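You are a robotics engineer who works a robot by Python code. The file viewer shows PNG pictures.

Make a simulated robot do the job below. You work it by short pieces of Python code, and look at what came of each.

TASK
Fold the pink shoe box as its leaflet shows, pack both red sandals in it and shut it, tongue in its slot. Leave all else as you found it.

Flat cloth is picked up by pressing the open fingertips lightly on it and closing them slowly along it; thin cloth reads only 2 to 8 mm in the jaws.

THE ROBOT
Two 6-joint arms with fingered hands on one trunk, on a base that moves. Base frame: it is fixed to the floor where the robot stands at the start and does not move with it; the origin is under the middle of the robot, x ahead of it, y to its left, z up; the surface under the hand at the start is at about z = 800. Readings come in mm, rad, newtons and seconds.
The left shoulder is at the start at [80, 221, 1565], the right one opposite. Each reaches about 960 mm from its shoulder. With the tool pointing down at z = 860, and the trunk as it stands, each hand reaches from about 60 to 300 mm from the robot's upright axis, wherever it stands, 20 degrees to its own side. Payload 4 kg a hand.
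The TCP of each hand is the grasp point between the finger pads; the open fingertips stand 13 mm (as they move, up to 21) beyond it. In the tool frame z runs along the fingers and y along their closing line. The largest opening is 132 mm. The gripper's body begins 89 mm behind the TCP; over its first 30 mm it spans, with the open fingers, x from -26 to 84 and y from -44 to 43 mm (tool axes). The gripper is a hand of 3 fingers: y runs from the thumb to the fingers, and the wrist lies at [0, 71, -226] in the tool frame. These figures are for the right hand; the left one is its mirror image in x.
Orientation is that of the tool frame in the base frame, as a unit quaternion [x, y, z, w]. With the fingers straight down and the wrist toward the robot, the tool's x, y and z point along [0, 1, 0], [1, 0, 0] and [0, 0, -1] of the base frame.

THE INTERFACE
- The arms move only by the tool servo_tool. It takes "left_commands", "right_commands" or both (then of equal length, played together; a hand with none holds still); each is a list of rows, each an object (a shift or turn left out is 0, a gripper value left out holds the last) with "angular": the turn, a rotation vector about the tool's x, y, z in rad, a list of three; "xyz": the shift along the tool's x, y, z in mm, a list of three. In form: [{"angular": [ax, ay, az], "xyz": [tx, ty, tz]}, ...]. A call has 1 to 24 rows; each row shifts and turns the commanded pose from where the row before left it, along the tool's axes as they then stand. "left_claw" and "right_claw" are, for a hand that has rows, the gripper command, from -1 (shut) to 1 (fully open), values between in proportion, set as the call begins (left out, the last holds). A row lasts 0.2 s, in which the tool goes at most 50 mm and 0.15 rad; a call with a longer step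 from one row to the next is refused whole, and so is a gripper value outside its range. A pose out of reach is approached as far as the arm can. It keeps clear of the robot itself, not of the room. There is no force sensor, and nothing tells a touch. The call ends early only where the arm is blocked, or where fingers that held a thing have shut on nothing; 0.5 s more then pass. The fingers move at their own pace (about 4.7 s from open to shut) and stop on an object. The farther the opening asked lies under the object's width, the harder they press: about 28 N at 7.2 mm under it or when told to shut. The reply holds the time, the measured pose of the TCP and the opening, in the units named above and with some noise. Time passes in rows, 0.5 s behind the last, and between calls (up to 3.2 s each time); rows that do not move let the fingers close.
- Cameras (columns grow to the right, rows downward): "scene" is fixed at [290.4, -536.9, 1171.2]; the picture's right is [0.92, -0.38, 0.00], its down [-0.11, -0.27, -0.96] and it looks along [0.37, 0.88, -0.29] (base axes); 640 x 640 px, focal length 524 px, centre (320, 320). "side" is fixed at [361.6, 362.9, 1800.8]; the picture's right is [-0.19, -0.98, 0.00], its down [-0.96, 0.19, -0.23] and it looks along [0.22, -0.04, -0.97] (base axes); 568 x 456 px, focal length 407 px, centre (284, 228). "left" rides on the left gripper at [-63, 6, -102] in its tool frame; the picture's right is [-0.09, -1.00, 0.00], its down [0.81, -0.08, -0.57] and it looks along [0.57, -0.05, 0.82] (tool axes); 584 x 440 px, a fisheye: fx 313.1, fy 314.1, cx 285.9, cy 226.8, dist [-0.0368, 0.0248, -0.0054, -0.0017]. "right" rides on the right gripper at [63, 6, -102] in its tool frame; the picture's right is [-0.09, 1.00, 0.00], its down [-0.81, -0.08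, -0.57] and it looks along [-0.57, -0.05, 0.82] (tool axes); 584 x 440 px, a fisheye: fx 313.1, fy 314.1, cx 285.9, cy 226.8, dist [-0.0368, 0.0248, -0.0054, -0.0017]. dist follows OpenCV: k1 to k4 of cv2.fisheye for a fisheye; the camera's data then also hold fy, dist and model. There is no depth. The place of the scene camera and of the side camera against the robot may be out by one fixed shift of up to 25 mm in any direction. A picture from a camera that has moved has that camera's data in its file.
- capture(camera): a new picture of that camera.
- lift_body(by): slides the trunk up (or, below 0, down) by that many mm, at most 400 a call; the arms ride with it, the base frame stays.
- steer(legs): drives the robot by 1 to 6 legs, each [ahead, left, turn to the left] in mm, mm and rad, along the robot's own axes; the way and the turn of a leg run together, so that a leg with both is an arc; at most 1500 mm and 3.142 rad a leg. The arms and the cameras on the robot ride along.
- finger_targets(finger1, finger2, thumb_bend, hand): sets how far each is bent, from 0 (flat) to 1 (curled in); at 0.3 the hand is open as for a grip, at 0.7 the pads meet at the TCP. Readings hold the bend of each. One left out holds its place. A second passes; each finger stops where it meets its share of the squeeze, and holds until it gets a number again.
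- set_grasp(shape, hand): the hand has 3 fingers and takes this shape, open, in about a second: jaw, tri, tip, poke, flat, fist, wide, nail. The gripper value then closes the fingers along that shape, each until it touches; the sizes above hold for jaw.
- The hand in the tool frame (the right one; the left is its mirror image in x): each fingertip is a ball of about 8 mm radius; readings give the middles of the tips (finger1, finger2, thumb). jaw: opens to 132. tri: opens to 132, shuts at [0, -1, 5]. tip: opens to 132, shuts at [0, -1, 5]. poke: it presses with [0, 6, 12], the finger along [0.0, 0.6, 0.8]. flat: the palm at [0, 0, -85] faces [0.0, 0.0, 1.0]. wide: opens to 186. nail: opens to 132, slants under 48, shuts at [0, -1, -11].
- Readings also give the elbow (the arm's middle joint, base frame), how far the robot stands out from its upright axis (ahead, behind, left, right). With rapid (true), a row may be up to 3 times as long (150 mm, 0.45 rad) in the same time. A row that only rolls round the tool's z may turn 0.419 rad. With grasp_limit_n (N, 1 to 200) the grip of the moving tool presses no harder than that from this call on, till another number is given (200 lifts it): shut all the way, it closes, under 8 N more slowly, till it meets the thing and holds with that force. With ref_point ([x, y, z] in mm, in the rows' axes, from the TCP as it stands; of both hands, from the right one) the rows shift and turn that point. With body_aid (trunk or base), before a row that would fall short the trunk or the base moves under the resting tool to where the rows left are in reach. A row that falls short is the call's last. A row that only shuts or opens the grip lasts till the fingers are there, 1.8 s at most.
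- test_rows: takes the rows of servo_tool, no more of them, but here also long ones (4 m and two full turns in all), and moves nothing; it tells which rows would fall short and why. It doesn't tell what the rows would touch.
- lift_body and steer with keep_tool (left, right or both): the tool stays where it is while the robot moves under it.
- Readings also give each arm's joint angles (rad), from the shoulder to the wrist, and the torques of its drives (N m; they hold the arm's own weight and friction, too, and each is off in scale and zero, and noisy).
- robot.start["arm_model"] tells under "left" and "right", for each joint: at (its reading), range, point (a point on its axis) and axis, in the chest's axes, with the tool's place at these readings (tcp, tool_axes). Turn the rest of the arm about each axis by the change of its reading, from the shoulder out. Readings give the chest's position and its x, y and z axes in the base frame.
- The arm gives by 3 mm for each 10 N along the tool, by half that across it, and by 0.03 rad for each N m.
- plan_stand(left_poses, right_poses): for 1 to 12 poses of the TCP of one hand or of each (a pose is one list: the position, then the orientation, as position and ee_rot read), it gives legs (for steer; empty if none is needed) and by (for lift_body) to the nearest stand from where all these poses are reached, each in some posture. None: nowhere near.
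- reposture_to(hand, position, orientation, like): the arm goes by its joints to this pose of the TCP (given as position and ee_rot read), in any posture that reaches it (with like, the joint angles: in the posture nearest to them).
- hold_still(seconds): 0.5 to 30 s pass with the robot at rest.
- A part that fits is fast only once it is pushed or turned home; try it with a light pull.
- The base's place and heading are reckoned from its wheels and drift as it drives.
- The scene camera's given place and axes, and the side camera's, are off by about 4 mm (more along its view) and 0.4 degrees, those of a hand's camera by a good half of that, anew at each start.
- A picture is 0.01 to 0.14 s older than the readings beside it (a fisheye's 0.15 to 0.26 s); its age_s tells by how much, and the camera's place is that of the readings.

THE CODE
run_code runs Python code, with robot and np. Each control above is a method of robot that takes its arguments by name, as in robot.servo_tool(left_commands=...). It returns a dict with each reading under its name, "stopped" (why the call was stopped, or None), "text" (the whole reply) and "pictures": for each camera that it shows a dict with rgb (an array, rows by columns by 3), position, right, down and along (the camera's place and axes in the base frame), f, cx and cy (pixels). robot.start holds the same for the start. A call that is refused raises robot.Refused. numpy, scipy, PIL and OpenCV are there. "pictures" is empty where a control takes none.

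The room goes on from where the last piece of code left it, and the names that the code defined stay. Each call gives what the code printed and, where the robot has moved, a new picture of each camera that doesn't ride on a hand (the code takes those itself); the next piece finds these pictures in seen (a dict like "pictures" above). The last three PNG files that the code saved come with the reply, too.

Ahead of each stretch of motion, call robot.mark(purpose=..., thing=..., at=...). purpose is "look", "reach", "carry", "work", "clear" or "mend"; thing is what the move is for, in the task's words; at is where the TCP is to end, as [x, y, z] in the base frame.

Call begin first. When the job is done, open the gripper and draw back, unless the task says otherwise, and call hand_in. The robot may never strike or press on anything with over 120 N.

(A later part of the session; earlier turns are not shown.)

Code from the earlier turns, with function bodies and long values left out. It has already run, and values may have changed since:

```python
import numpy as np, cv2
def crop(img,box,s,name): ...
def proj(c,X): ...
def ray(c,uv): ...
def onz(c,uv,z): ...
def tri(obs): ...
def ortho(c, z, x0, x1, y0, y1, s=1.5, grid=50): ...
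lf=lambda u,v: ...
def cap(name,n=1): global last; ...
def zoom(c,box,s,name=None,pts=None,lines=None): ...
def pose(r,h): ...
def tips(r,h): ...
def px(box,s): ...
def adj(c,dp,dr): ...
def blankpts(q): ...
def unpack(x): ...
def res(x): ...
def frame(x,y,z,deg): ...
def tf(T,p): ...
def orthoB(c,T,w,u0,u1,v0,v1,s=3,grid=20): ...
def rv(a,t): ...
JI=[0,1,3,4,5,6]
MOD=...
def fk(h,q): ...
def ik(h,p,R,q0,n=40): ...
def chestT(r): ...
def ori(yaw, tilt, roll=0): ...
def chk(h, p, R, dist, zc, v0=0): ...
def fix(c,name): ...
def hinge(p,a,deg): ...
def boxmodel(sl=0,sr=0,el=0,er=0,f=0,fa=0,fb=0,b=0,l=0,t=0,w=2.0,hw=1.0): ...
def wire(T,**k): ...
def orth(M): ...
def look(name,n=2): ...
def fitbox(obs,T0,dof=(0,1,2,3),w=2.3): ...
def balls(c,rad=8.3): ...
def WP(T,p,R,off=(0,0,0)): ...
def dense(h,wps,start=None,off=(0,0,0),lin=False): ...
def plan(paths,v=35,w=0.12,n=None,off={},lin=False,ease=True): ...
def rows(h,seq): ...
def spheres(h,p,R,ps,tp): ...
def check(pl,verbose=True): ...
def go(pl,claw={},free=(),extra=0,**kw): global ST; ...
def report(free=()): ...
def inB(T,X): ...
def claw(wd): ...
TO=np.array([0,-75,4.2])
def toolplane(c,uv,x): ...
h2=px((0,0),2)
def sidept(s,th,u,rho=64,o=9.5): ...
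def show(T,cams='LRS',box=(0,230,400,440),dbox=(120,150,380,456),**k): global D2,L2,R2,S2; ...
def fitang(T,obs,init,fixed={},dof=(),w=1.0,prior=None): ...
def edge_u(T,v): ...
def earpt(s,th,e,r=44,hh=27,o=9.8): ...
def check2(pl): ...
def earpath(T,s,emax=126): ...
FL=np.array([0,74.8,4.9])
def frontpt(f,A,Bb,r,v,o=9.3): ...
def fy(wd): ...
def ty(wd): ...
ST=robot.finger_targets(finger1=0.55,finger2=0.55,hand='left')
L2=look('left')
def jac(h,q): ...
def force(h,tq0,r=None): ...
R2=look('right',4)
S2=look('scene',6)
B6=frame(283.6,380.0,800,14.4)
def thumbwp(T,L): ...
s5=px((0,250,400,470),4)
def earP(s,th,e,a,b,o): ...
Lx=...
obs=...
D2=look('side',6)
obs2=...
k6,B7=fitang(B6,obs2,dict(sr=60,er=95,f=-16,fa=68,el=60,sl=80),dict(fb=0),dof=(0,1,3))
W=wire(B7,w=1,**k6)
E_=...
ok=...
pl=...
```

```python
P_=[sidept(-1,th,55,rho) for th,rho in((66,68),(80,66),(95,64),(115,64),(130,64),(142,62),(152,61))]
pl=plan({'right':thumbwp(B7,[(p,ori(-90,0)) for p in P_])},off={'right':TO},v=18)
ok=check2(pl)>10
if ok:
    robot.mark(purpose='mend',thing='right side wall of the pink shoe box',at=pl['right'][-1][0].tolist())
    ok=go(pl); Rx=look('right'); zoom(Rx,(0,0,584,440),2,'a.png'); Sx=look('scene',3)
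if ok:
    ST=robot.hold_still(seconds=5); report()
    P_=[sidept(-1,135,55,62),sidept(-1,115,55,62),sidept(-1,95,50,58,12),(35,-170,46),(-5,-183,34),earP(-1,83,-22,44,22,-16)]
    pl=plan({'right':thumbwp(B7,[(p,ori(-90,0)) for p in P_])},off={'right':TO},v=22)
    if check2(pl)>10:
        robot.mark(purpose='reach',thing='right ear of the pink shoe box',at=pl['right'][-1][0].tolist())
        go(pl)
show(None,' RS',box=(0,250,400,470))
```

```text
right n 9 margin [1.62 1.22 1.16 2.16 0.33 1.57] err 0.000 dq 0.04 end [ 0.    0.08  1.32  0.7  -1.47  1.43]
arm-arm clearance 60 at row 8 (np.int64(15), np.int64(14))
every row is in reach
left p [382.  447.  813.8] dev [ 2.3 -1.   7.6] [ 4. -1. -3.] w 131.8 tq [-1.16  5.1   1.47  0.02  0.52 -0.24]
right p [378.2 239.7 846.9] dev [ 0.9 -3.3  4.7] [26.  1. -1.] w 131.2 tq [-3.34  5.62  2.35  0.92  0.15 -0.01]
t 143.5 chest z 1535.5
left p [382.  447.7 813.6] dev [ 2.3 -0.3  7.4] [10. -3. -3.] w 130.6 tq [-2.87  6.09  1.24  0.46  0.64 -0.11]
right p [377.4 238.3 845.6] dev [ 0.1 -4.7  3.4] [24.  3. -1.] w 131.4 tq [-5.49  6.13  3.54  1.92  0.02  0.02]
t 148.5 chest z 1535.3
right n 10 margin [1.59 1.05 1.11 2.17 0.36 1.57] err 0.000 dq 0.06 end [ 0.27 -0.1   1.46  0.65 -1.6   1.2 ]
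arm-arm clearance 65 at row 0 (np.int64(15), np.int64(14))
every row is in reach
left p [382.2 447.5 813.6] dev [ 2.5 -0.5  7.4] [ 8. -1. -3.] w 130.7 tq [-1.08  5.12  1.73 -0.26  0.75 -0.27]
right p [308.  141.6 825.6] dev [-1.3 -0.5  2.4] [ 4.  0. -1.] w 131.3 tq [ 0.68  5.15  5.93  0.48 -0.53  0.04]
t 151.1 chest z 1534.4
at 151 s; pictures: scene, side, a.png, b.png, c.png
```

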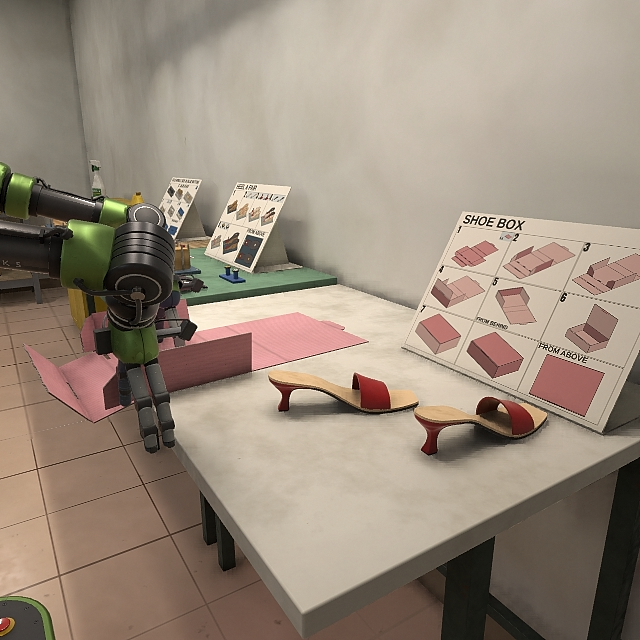

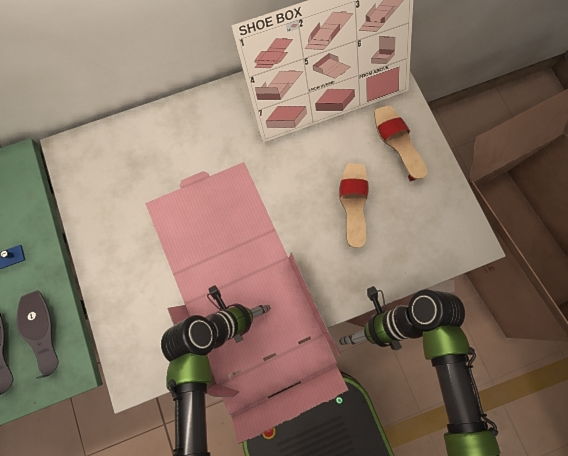

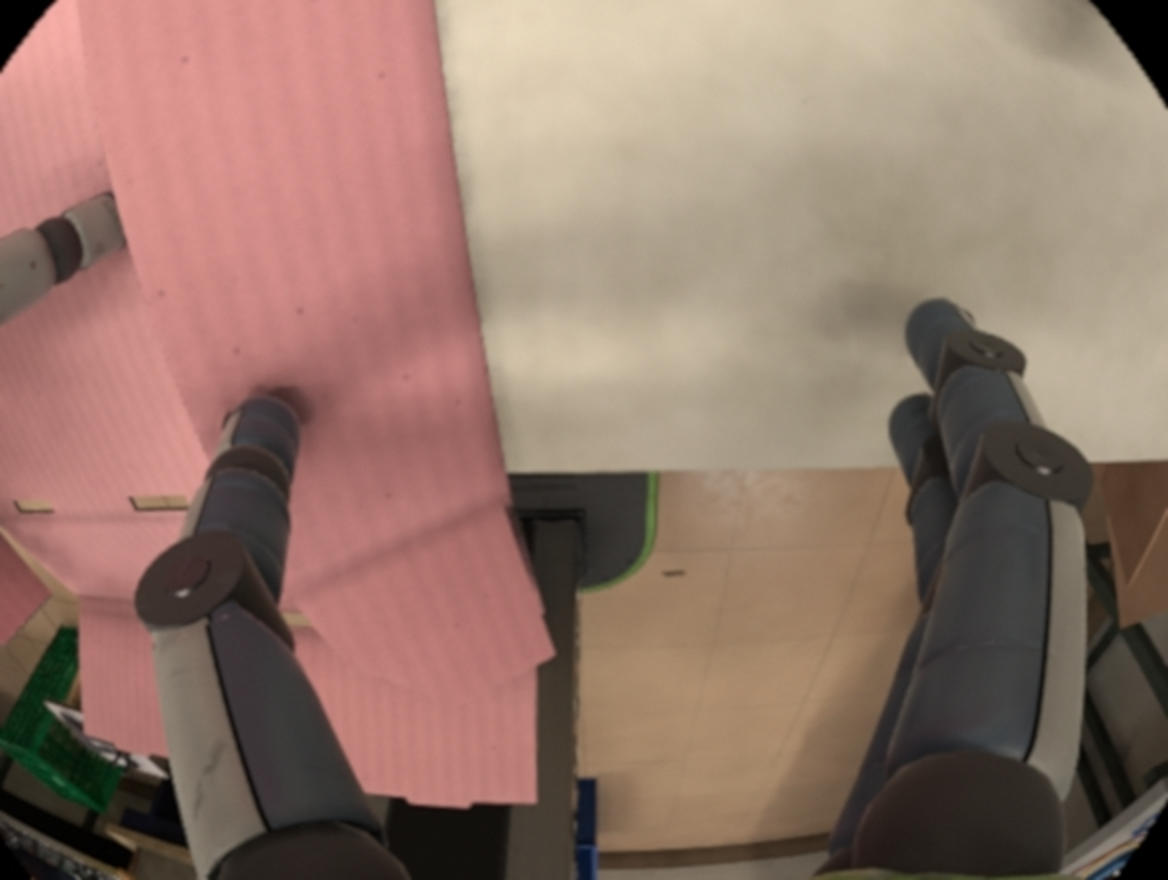

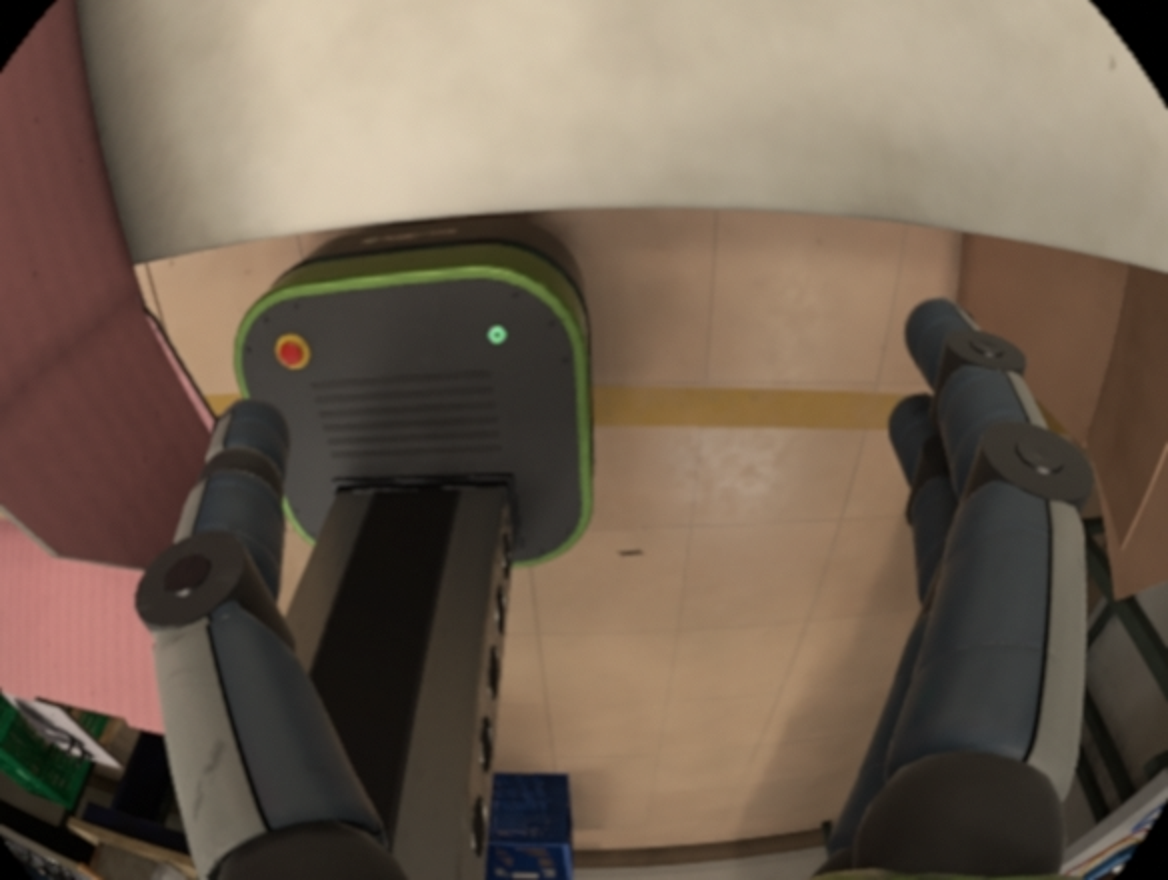

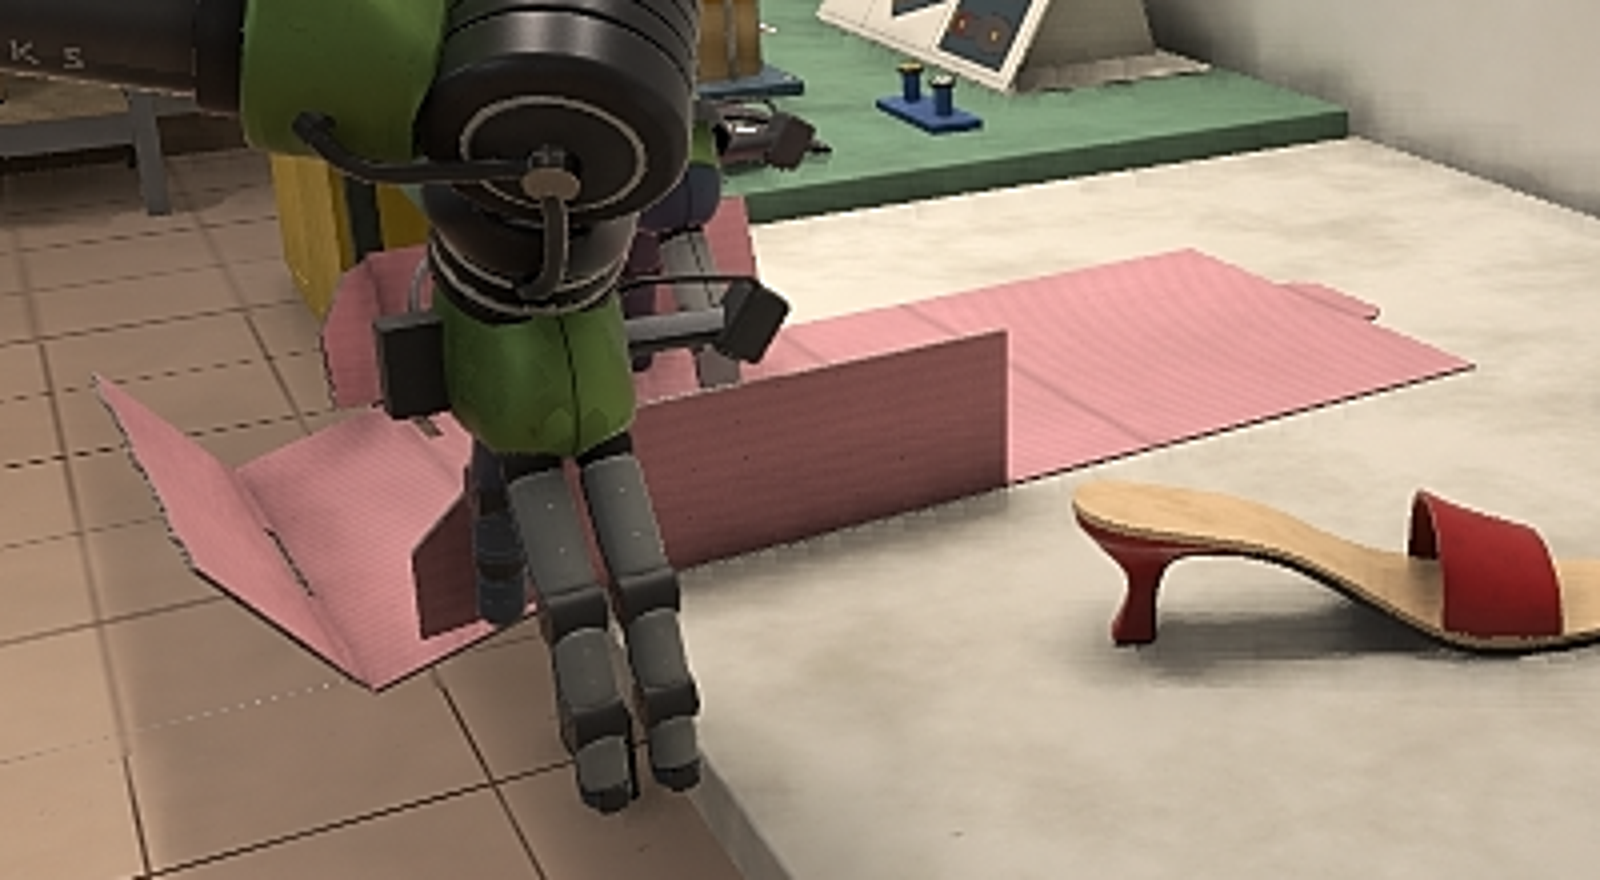

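```python
fitang(B7,[(S2,'sideR',2,s5(1005,330)),(S2,'earR',4,s5(422,638)),(S2,'earR',3,s5(412,550)),(S2,'sideL',2,s5(742,196))],dict(sr=85,er=-20,sl=70))
E_=[(earP(-1,87,e,44,17,-9.5),ori(-90,0,r)) for e,r in((-10,0),(15,2),(40,6),(65,10),(90,14),(114,18),(138,20))]
pl=plan({'right':thumbwp(B7,E_)},off={'right':TO},v=17)
ok=check2(pl)>10
if ok:
    robot.mark(purpose='work',thing='right ear of the pink shoe box',at=pl['right'][-1][0].tolist())
    ok=go(pl); Rx=look('right'); zoom(Rx,(0,0,584,440),2,'a.png'); Sx=look('scene',3)
if ok:
    E_=[(earP(-1,86,e,44,19,o),ori(-90,0,r)) for e,r,o in((115,18,-9.5),(92,15,-10),(70,12,-12))]+[((-28,-92,45),ori(-90,0,10))]
    pl=plan({'right':thumbwp(B7,E_)},off={'right':TO},v=17)
    robot.mark(purpose='clear',thing='right ear of the pink shoe box',at=pl['right'][-1][0].tolist())
    go(pl)
show(None,' RS',box=(0,250,400,470))
```

```text
{'sr': 86.5, 'er': -7.6, 'sl': 71.9} [287.51 388.72 800.    12.89] res [ 0.1 -0.1 -0.   0.4 -0.2 -0.1  0.1  0.3]
right n 10 margin [1.61 0.93 1.   2.07 0.41 1.76] err 0.000 dq 0.07 end [ 0.06 -0.17  1.49  0.8  -1.2   1.08]
arm-arm clearance 85 at row 9 (np.int64(14), np.int64(14))
every row is in reach
left p [382.6 448.3 812.4] dev [2.9 0.3 6.2] [ 6. -3. -3.] w 131.0 tq [-0.51  4.71  1.27 -0.73  0.82 -0.18]
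right p [350.1 222.5 824.9] dev [-1.9 -0.5  1.1] [ 3. -1.  1.] w 131.9 tq [-0.1   3.8   6.25  0.33  0.23 -0.1 ]
t 153.7 chest z 1534.4
left p [382.5 448.5 812.5] dev [2.8 0.5 6.3] [ 4. -3. -3.] w 131.9 tq [-0.84  4.94  0.66 -0.45  0.57 -0.2 ]
right p [294.4 218.2 850.8] dev [-2.4 -1.3  1.7] [ 0. -1.  2.] w 131.9 tq [-0.01  3.85  6.64  0.53 -0.14  0.04]
t 155.8 chest z 1534.4
at 156 s; pictures: scene, side, a.png, b.png, c.png
```

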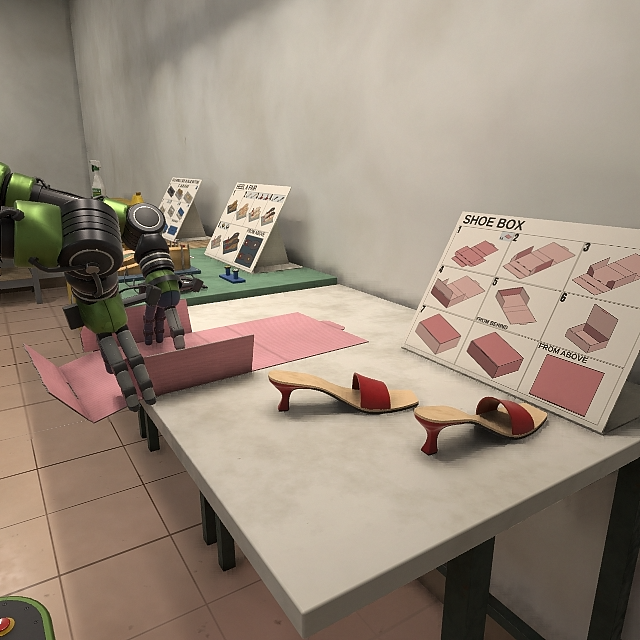

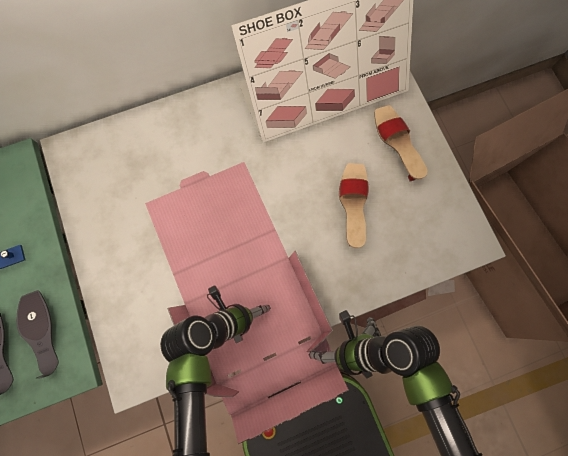

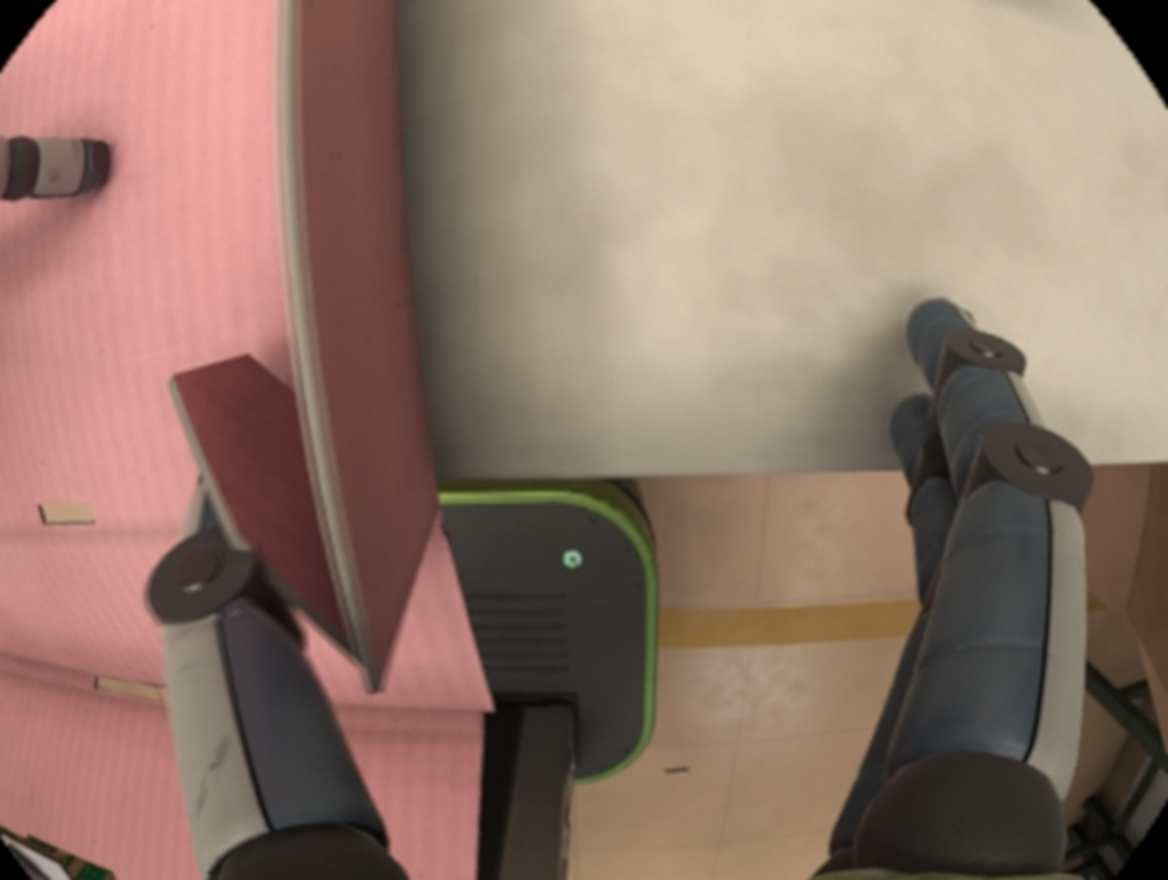

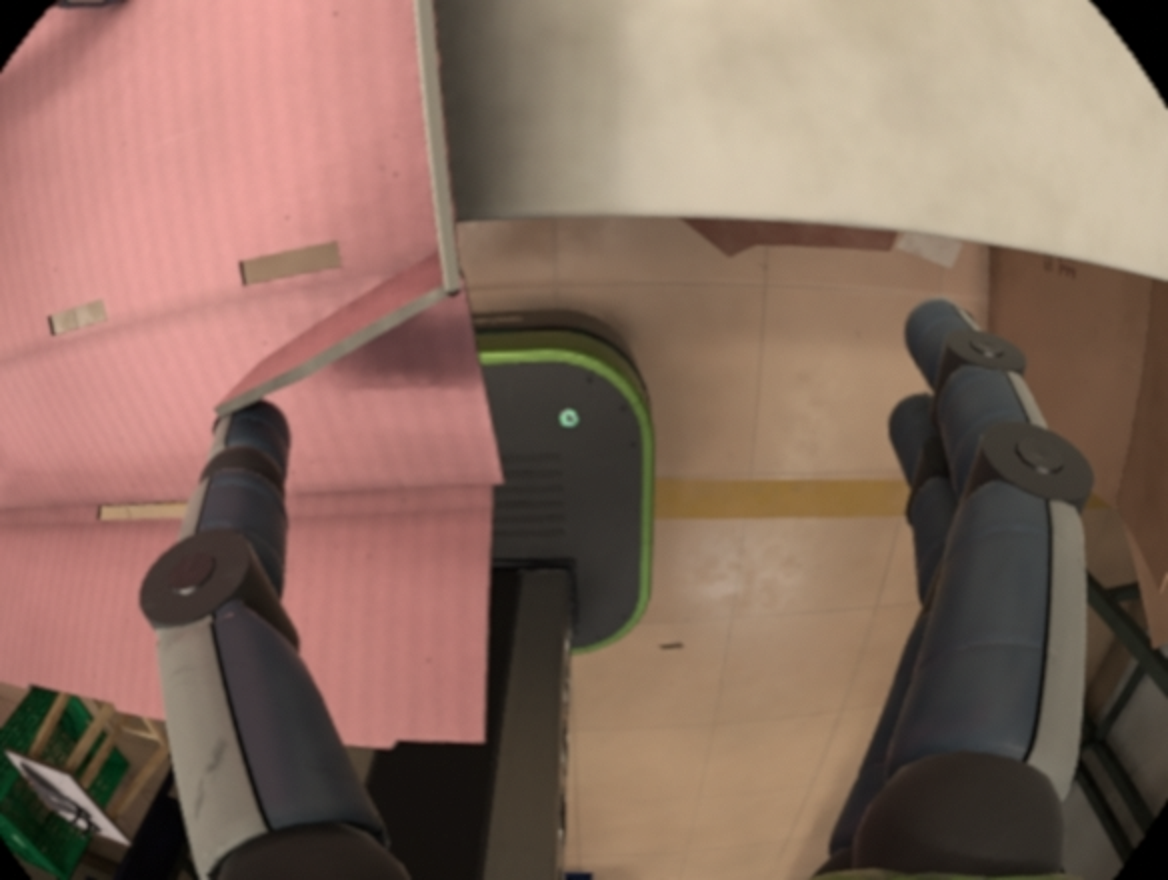

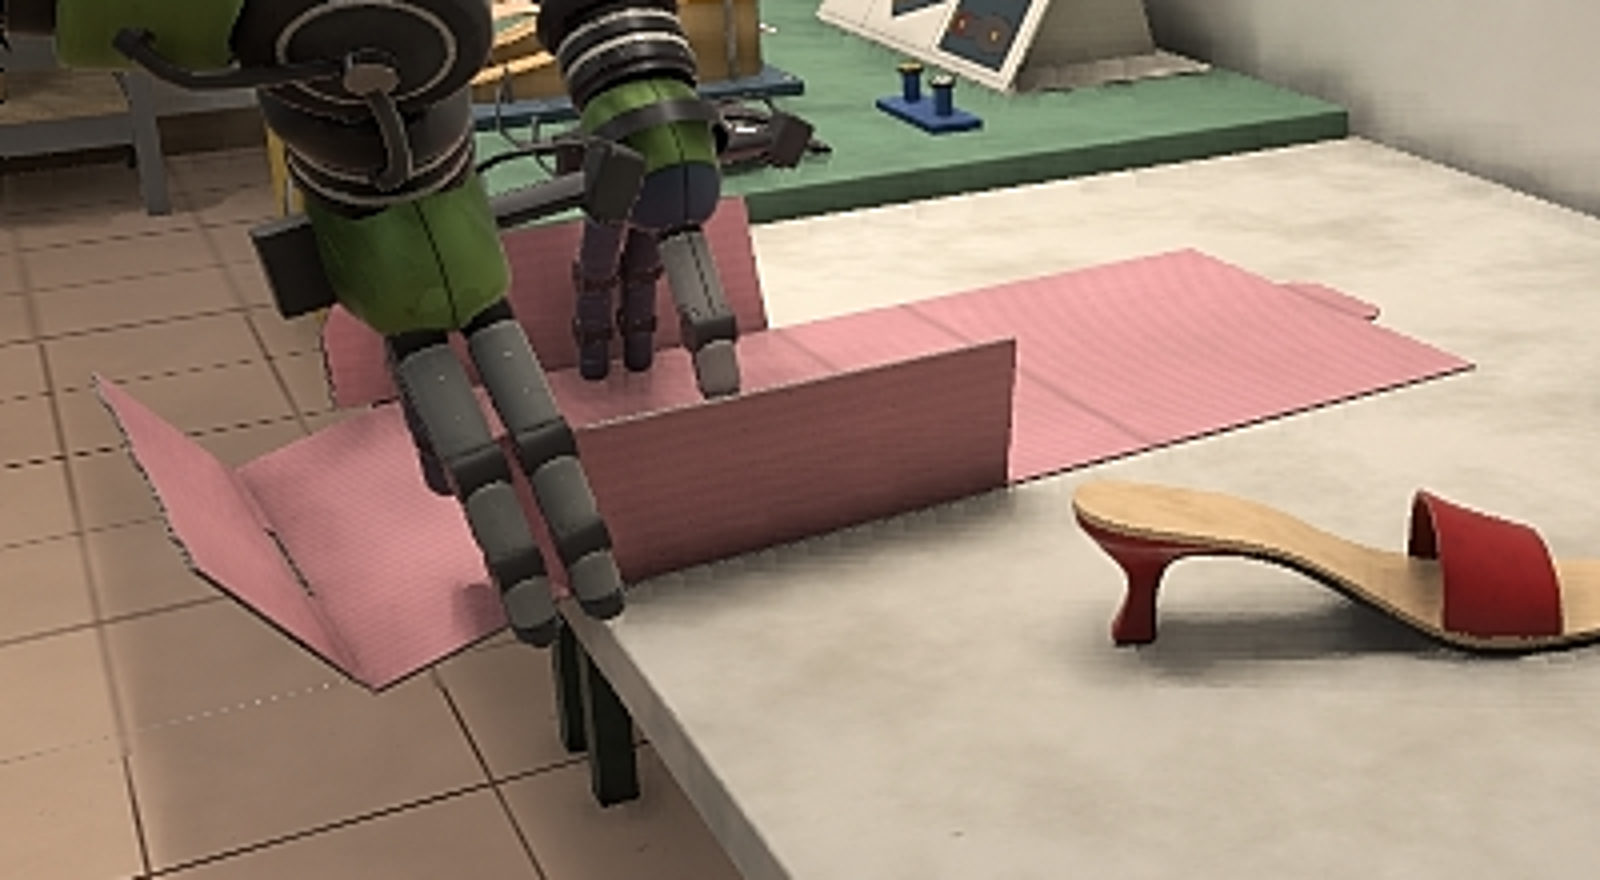

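```python
fitang(B7,[(Sx,'sideR',2,s5(1015,339)),(Rx,'sideR',3,h2(375,690)),(Rx,'earR',4,h2(247,355)),(Rx,'earR',3,h2(172,380))][1:],dict(sr=85,er=130))
fitang(B7,[(S2,'sideR',2,s5(1015,339)),(R2,'sideR',3,h2(452,291)),(R2,'earR',3,h2(219,412))],dict(sr=85,er=70))
print(inB(B7,tips(ST,'right')), earP(-1,81,66,52,35,-9))
zoom(Sx,(0,250,400,470),4,'a.png')
```

```text
{'sr': 83.5, 'er': 135.5} [287.51 388.72 800.    12.89] res [-0.  -3.7  1.9  1.5  0.7  0.1]
{'sr': 79.8, 'er': 68.9} [287.51 388.72 800.    12.89] res [ 0.1 -0.5  0.   0.3  2.8 -0.8]
[[ -18.31 -241.53   47.58]
 [ -42.34 -241.78   43.94]
 [ -31.08  -93.46   46.72]] [-28.37 -98.67  42.43]
at 156 s; pictures: a.png
```

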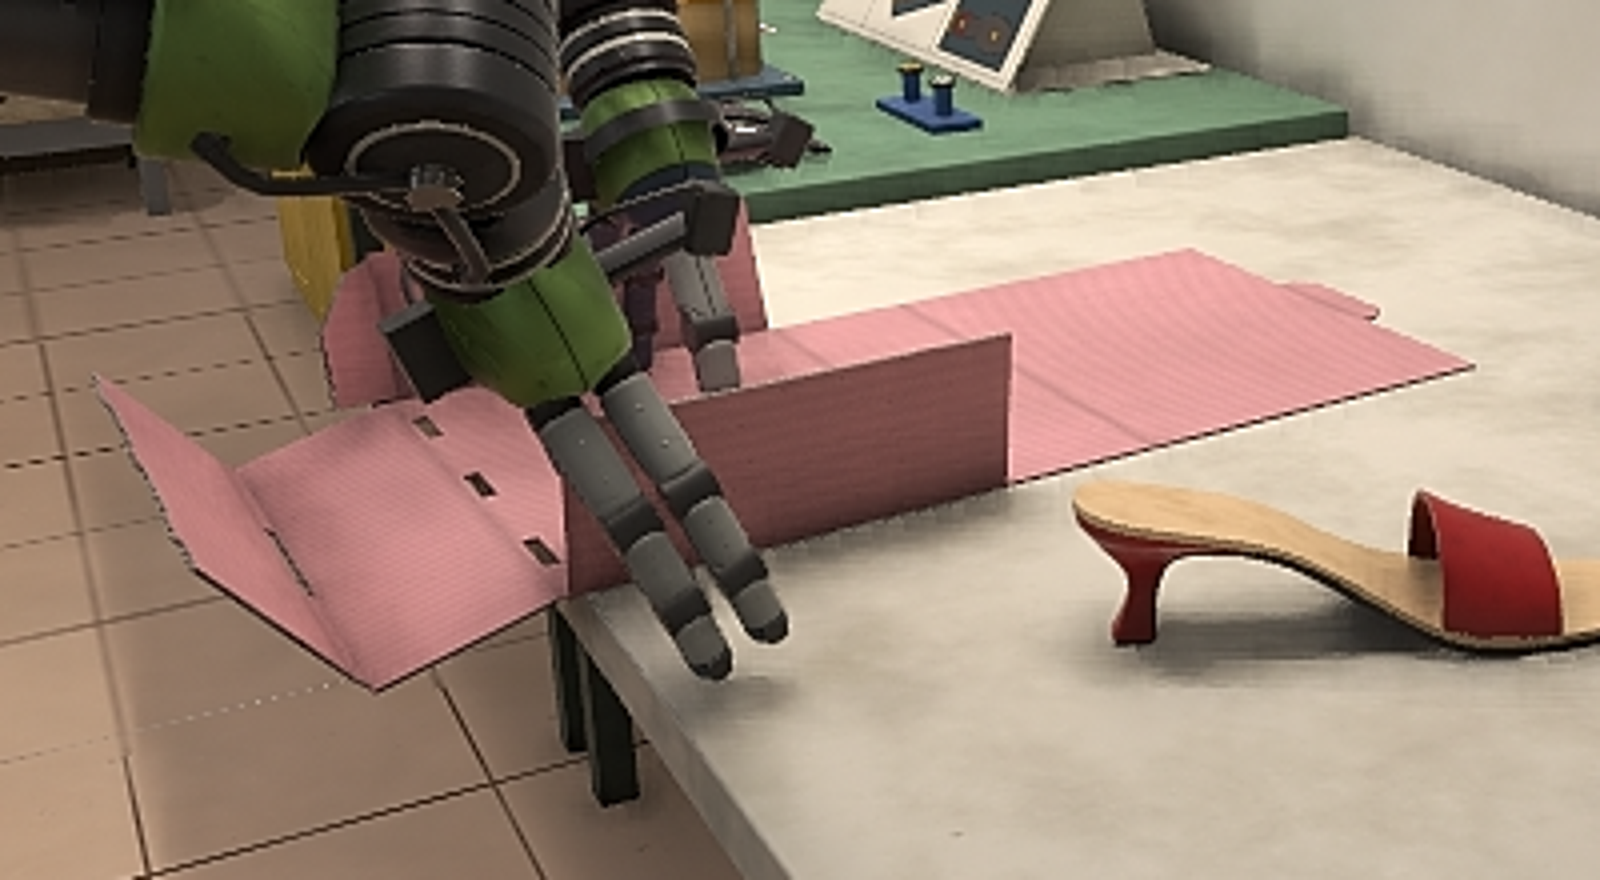

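```python
A_=[((-50,-75,42),ori(-90,0,16)),((-59,-20,36),ori(-90,0,22)),((-59,70,34),ori(-90,0,26)),((-50,105,33),ori(-90,0,28))]
A_+=[(earP(1,th,e,44,b_,-9.5),ori(-90,0,r)) for th,e,b_,r in((72,55,18,30),(79,75,18,36),(85,97,18,43),(87,120,18,48),(87,142,18,50))]
print(np.round([a[0] for a in A_]))
pl=plan({'right':thumbwp(B7,A_)},off={'right':TO},v=22)
print(np.array([inB(B7,p+R@np.array([-12,74.8,5])) for p,R in pl['right']]).round().tolist())
check2(pl)
```

```text
[[-50. -75.  42.]
 [-59. -20.  36.]
 [-59.  70.  34.]
 [-50. 105.  33.]
 [-32. 113.  28.]
 [-20. 101.  26.]
 [ -3.  93.  23.]
 [ 15.  95.  21.]
 [ 30. 103.  21.]]
[[-49.0, -237.0, 41.0], [-63.0, -222.0, 37.0], [-68.0, -202.0, 34.0], [-69.0, -181.0, 32.0], [-71.0, -160.0, 30.0], [-72.0, -139.0, 30.0], [-73.0, -117.0, 29.0], [-72.0, -96.0, 29.0], [-68.0, -75.0, 28.0], [-63.0, -55.0, 27.0], [-52.0, -39.0, 24.0], [-34.0, -44.0, 20.0], [-19.0, -54.0, 16.0], [1.0, -56.0, 12.0], [16.0, -51.0, 11.0], [23.0, -47.0, 11.0]]
right n 16 margin [1.06 0.74 0.84 1.71 0.68 1.15] err 0.000 dq 0.31 end [-0.76 -0.17  1.26  1.15 -0.11  0.86]
arm-arm clearance 41 at row 15 (np.int64(11), np.int64(14))
every row is in reach
at 156 s; pictures: scene, side
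```

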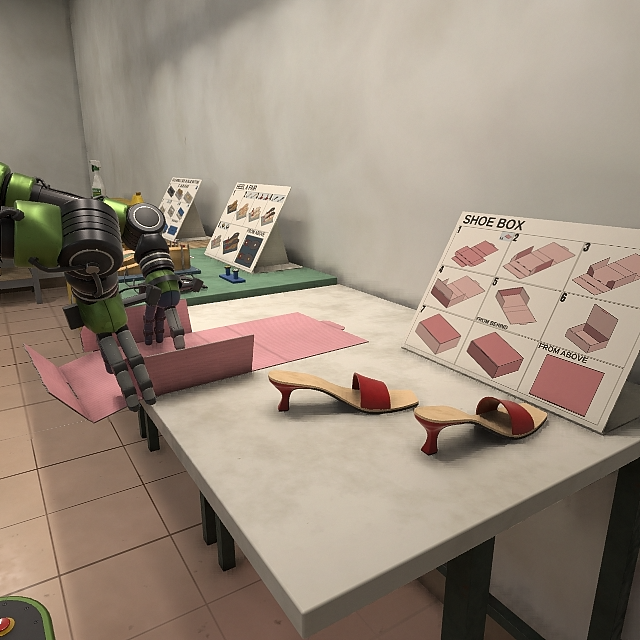

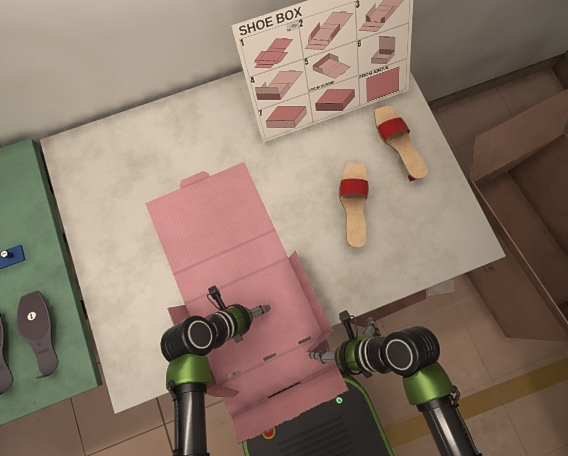

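```python
def ikq(h,wp,q=None):
    Ti=np.linalg.inv(chestT(ST)); q=np.array(ST[h+'_joint angles'])[JI] if q is None else q
    q,e=ik(h,tf(Ti,wp[0]),Ti[:3,:3]@wp[1],q); return q,e
print(MOD['right']['rng'].T, MOD['left']['rng'].T)
q=np.array([-0.3,0,1.2,0.4,-1.2,0.5])
for p,t in(((-150,-20,60),55),((-130,-20,-25),65),((-66,-20,-33),70),((-66,-20,-33),80),((-60,-20,20),70),((-12,-20,35),70),((-12,-20,35),50),((-12,-20,35),28)):
    q,e=ikq('right',WP(B7,p,ori(0,t),TO),q); print(p,t,q,round(e,3))
A_=[((-50,-75,42),ori(-90,0,14)),((-59,-20,38),ori(-90,1,18)),((-59,70,35),ori(-90,2,22)),((-50,105,33),ori(-90,3,24))]
A_+=[(earP(1,th,e,44,b_,-9.5),ori(-90,3,r)) for th,e,b_,r in((72,55,18,25),(79,75,18,28),(85,97,18,32),(87,120,18,35),(87,142,18,37))]
pl=plan({'right':thumbwp(B7,A_)},off={'right':TO},v=22)
print(np.array([inB(B7,p+R@np.array([-44,0,-89])) for p,R in pl['right']]).round().tolist())
check2(pl)
```

```text
[[-1.87 -1.15  0.03 -2.86 -2.01 -3.  ]
 [ 1.87  2.16  2.57  2.86  2.01  3.  ]] [[-1.87 -1.15  0.03 -2.86 -2.01 -3.  ]
 [ 1.87  2.16  2.57  2.86  2.01  3.  ]]
(-150, -20, 60) 55 [-1.19 -0.43  1.92 -0.24 -1.38  1.18] 0.0
(-130, -20, -25) 65 [-1.29 -0.36  1.53 -0.47 -1.08  1.45] 0.0
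(-66, -20, -33) 70 [-1.1  -0.28  1.41 -0.57 -0.93  1.35] 0.0
(-66, -20, -33) 80 [-1.24 -0.27  1.28 -0.84 -0.93  1.7 ] 0.0
(-60, -20, 20) 70 [-1.08 -0.34  1.62 -0.51 -1.06  1.23] 0.0
(-12, -20, 35) 70 [-0.91 -0.29  1.63 -0.46 -1.04  1.04] 0.0
(-12, -20, 35) 50 [-0.71 -0.16  1.65 -0.11 -1.36  0.68] 0.0
(-12, -20, 35) 28 [-0.55  0.07  1.44  0.1  -1.7   0.51] 0.0
[[-98.0, -162.0, 127.0], [-117.0, -148.0, 121.0], [-124.0, -127.0, 118.0], [-128.0, -106.0, 116.0], [-131.0, -85.0, 114.0], [-134.0, -64.0, 112.0], [-137.0, -43.0, 110.0], [-137.0, -21.0, 109.0], [-136.0, -1.0, 107.0], [-132.0, 21.0, 106.0], [-126.0, 39.0, 102.0], [-109.0, 39.0, 95.0], [-98.0, 26.0, 86.0], [-82.0, 24.0, 77.0], [-69.0, 29.0, 73.0], [-64.0, 33.0, 72.0]]
right n 16 margin [1.06 0.77 0.84 2.12 0.67 1.02] err 0.000 dq 0.10 end [-0.72 -0.14  1.38  0.44 -0.41  1.69]
arm-arm clearance 33 at row 15 (np.int64(0), np.int64(1))
every row is in reach
at 156 s; pictures: scene, side
```

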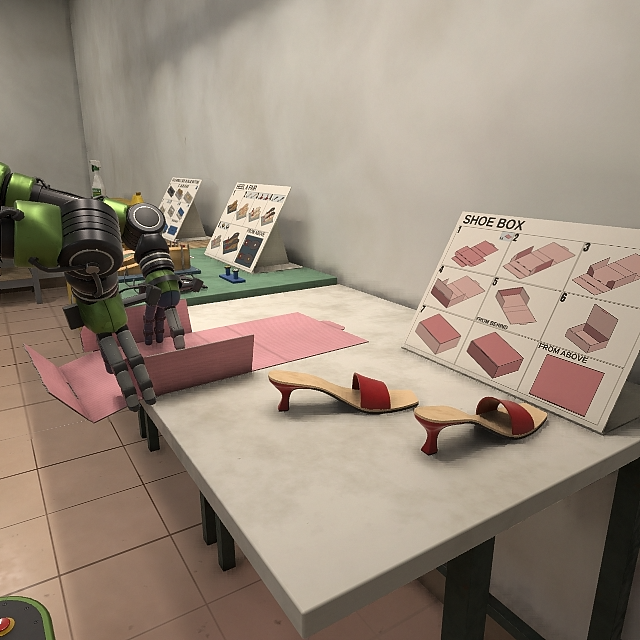

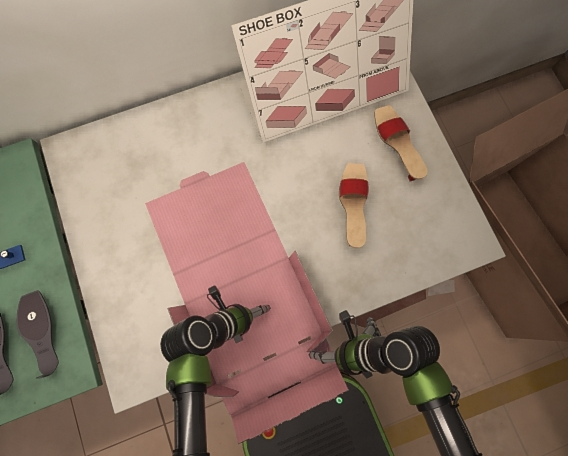

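```python
robot.mark(purpose='work',thing='left ear of the pink shoe box',at=pl['right'][-1][0].tolist())
ok=go(pl); Rx=look('right'); zoom(Rx,(0,0,584,440),2,'a.png')
if ok:
    A_=[(earP(1,th,e,44,18,o),ori(-90,3,r)) for th,e,o,r in((88,118,-9.5,34),(88,95,-9.5,31),(87,73,-11,28))]
    A_+=[((-42,88,45),ori(-84,6,26)),((-75,62,80),ori(-65,18,22)),((-125,30,86),ori(-40,38,14)),((-170,5,55),ori(-18,58,6)),((-168,-10,0),ori(-5,72,1)),((-130,-15,-35),ori(0,79)),((-72,-15,-39),ori(0,80))]
    pl=plan({'right':thumbwp(B7,A_)},off={'right':TO},v=24,w=0.13)
    print(np.array([inB(B7,p+R@np.array([0,74.8,5])) for p,R in pl['right']]).round().tolist())
    if check2(pl)>10:
        robot.mark(purpose='reach',thing='front wall of the pink shoe box',at=pl['right'][-1][0].tolist())
        go(pl)
show(None,' LS',box=(0,250,400,470))
```

```text
left p [382.6 448.6 812.5] dev [2.9 0.6 6.3] [ 4. -3. -3.] w 132.0 tq [-0.3   4.57  1.19 -0.58  0.58 -0.18]
right p [304.8 421.8 829.3] dev [-0.7 -0.   2. ] [-0. -0. -5.] w 131.9 tq [-0.66  5.82  7.42 -0.11  0.56  0.01]
t 160.2 chest z 1536.1
[[16.0, -53.0, 26.0], [-6.0, -57.0, 27.0], [-27.0, -51.0, 29.0], [-32.0, -58.0, 51.0], [-33.0, -65.0, 75.0], [-31.0, -71.0, 102.0], [-30.0, -74.0, 122.0], [-33.0, -75.0, 137.0], [-37.0, -73.0, 152.0], [-43.0, -69.0, 165.0], [-49.0, -63.0, 176.0], [-62.0, -56.0, 183.0], [-76.0, -49.0, 186.0], [-90.0, -40.0, 184.0], [-99.0, -32.0, 180.0], [-108.0, -27.0, 169.0], [-117.0, -21.0, 152.0], [-121.0, -16.0, 134.0], [-110.0, -15.0, 117.0], [-92.0, -16.0, 111.0], [-70.0, -16.0, 109.0], [-53.0, -15.0, 108.0], [-45.0, -15.0, 108.0]]
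right n 23 margin [0.24 0.78 0.62 2.01 0.61 1.1 ] err 0.000 dq 0.15 end [-1.29 -0.25  1.24 -0.85 -0.94  1.75]
arm-arm clearance 24 at row 8 (np.int64(20), np.int64(2))
every row is in reach
left p [382.6 448.5 812.5] dev [2.9 0.5 6.3] [ 4. -1. -3.] w 131.6 tq [-0.91  4.53  1.18 -0.37  0.67 -0.25]
right p [229.6 359.1 836.3] dev [ 0.3 -0.9  0.7] [ 4. -3. -2.] w 132.0 tq [-0.62  0.99  4.48 -0.69 -0.24  0.11]
t 165.3 chest z 1536.1
at 165 s; pictures: scene, side, a.png, b.png, c.png
```

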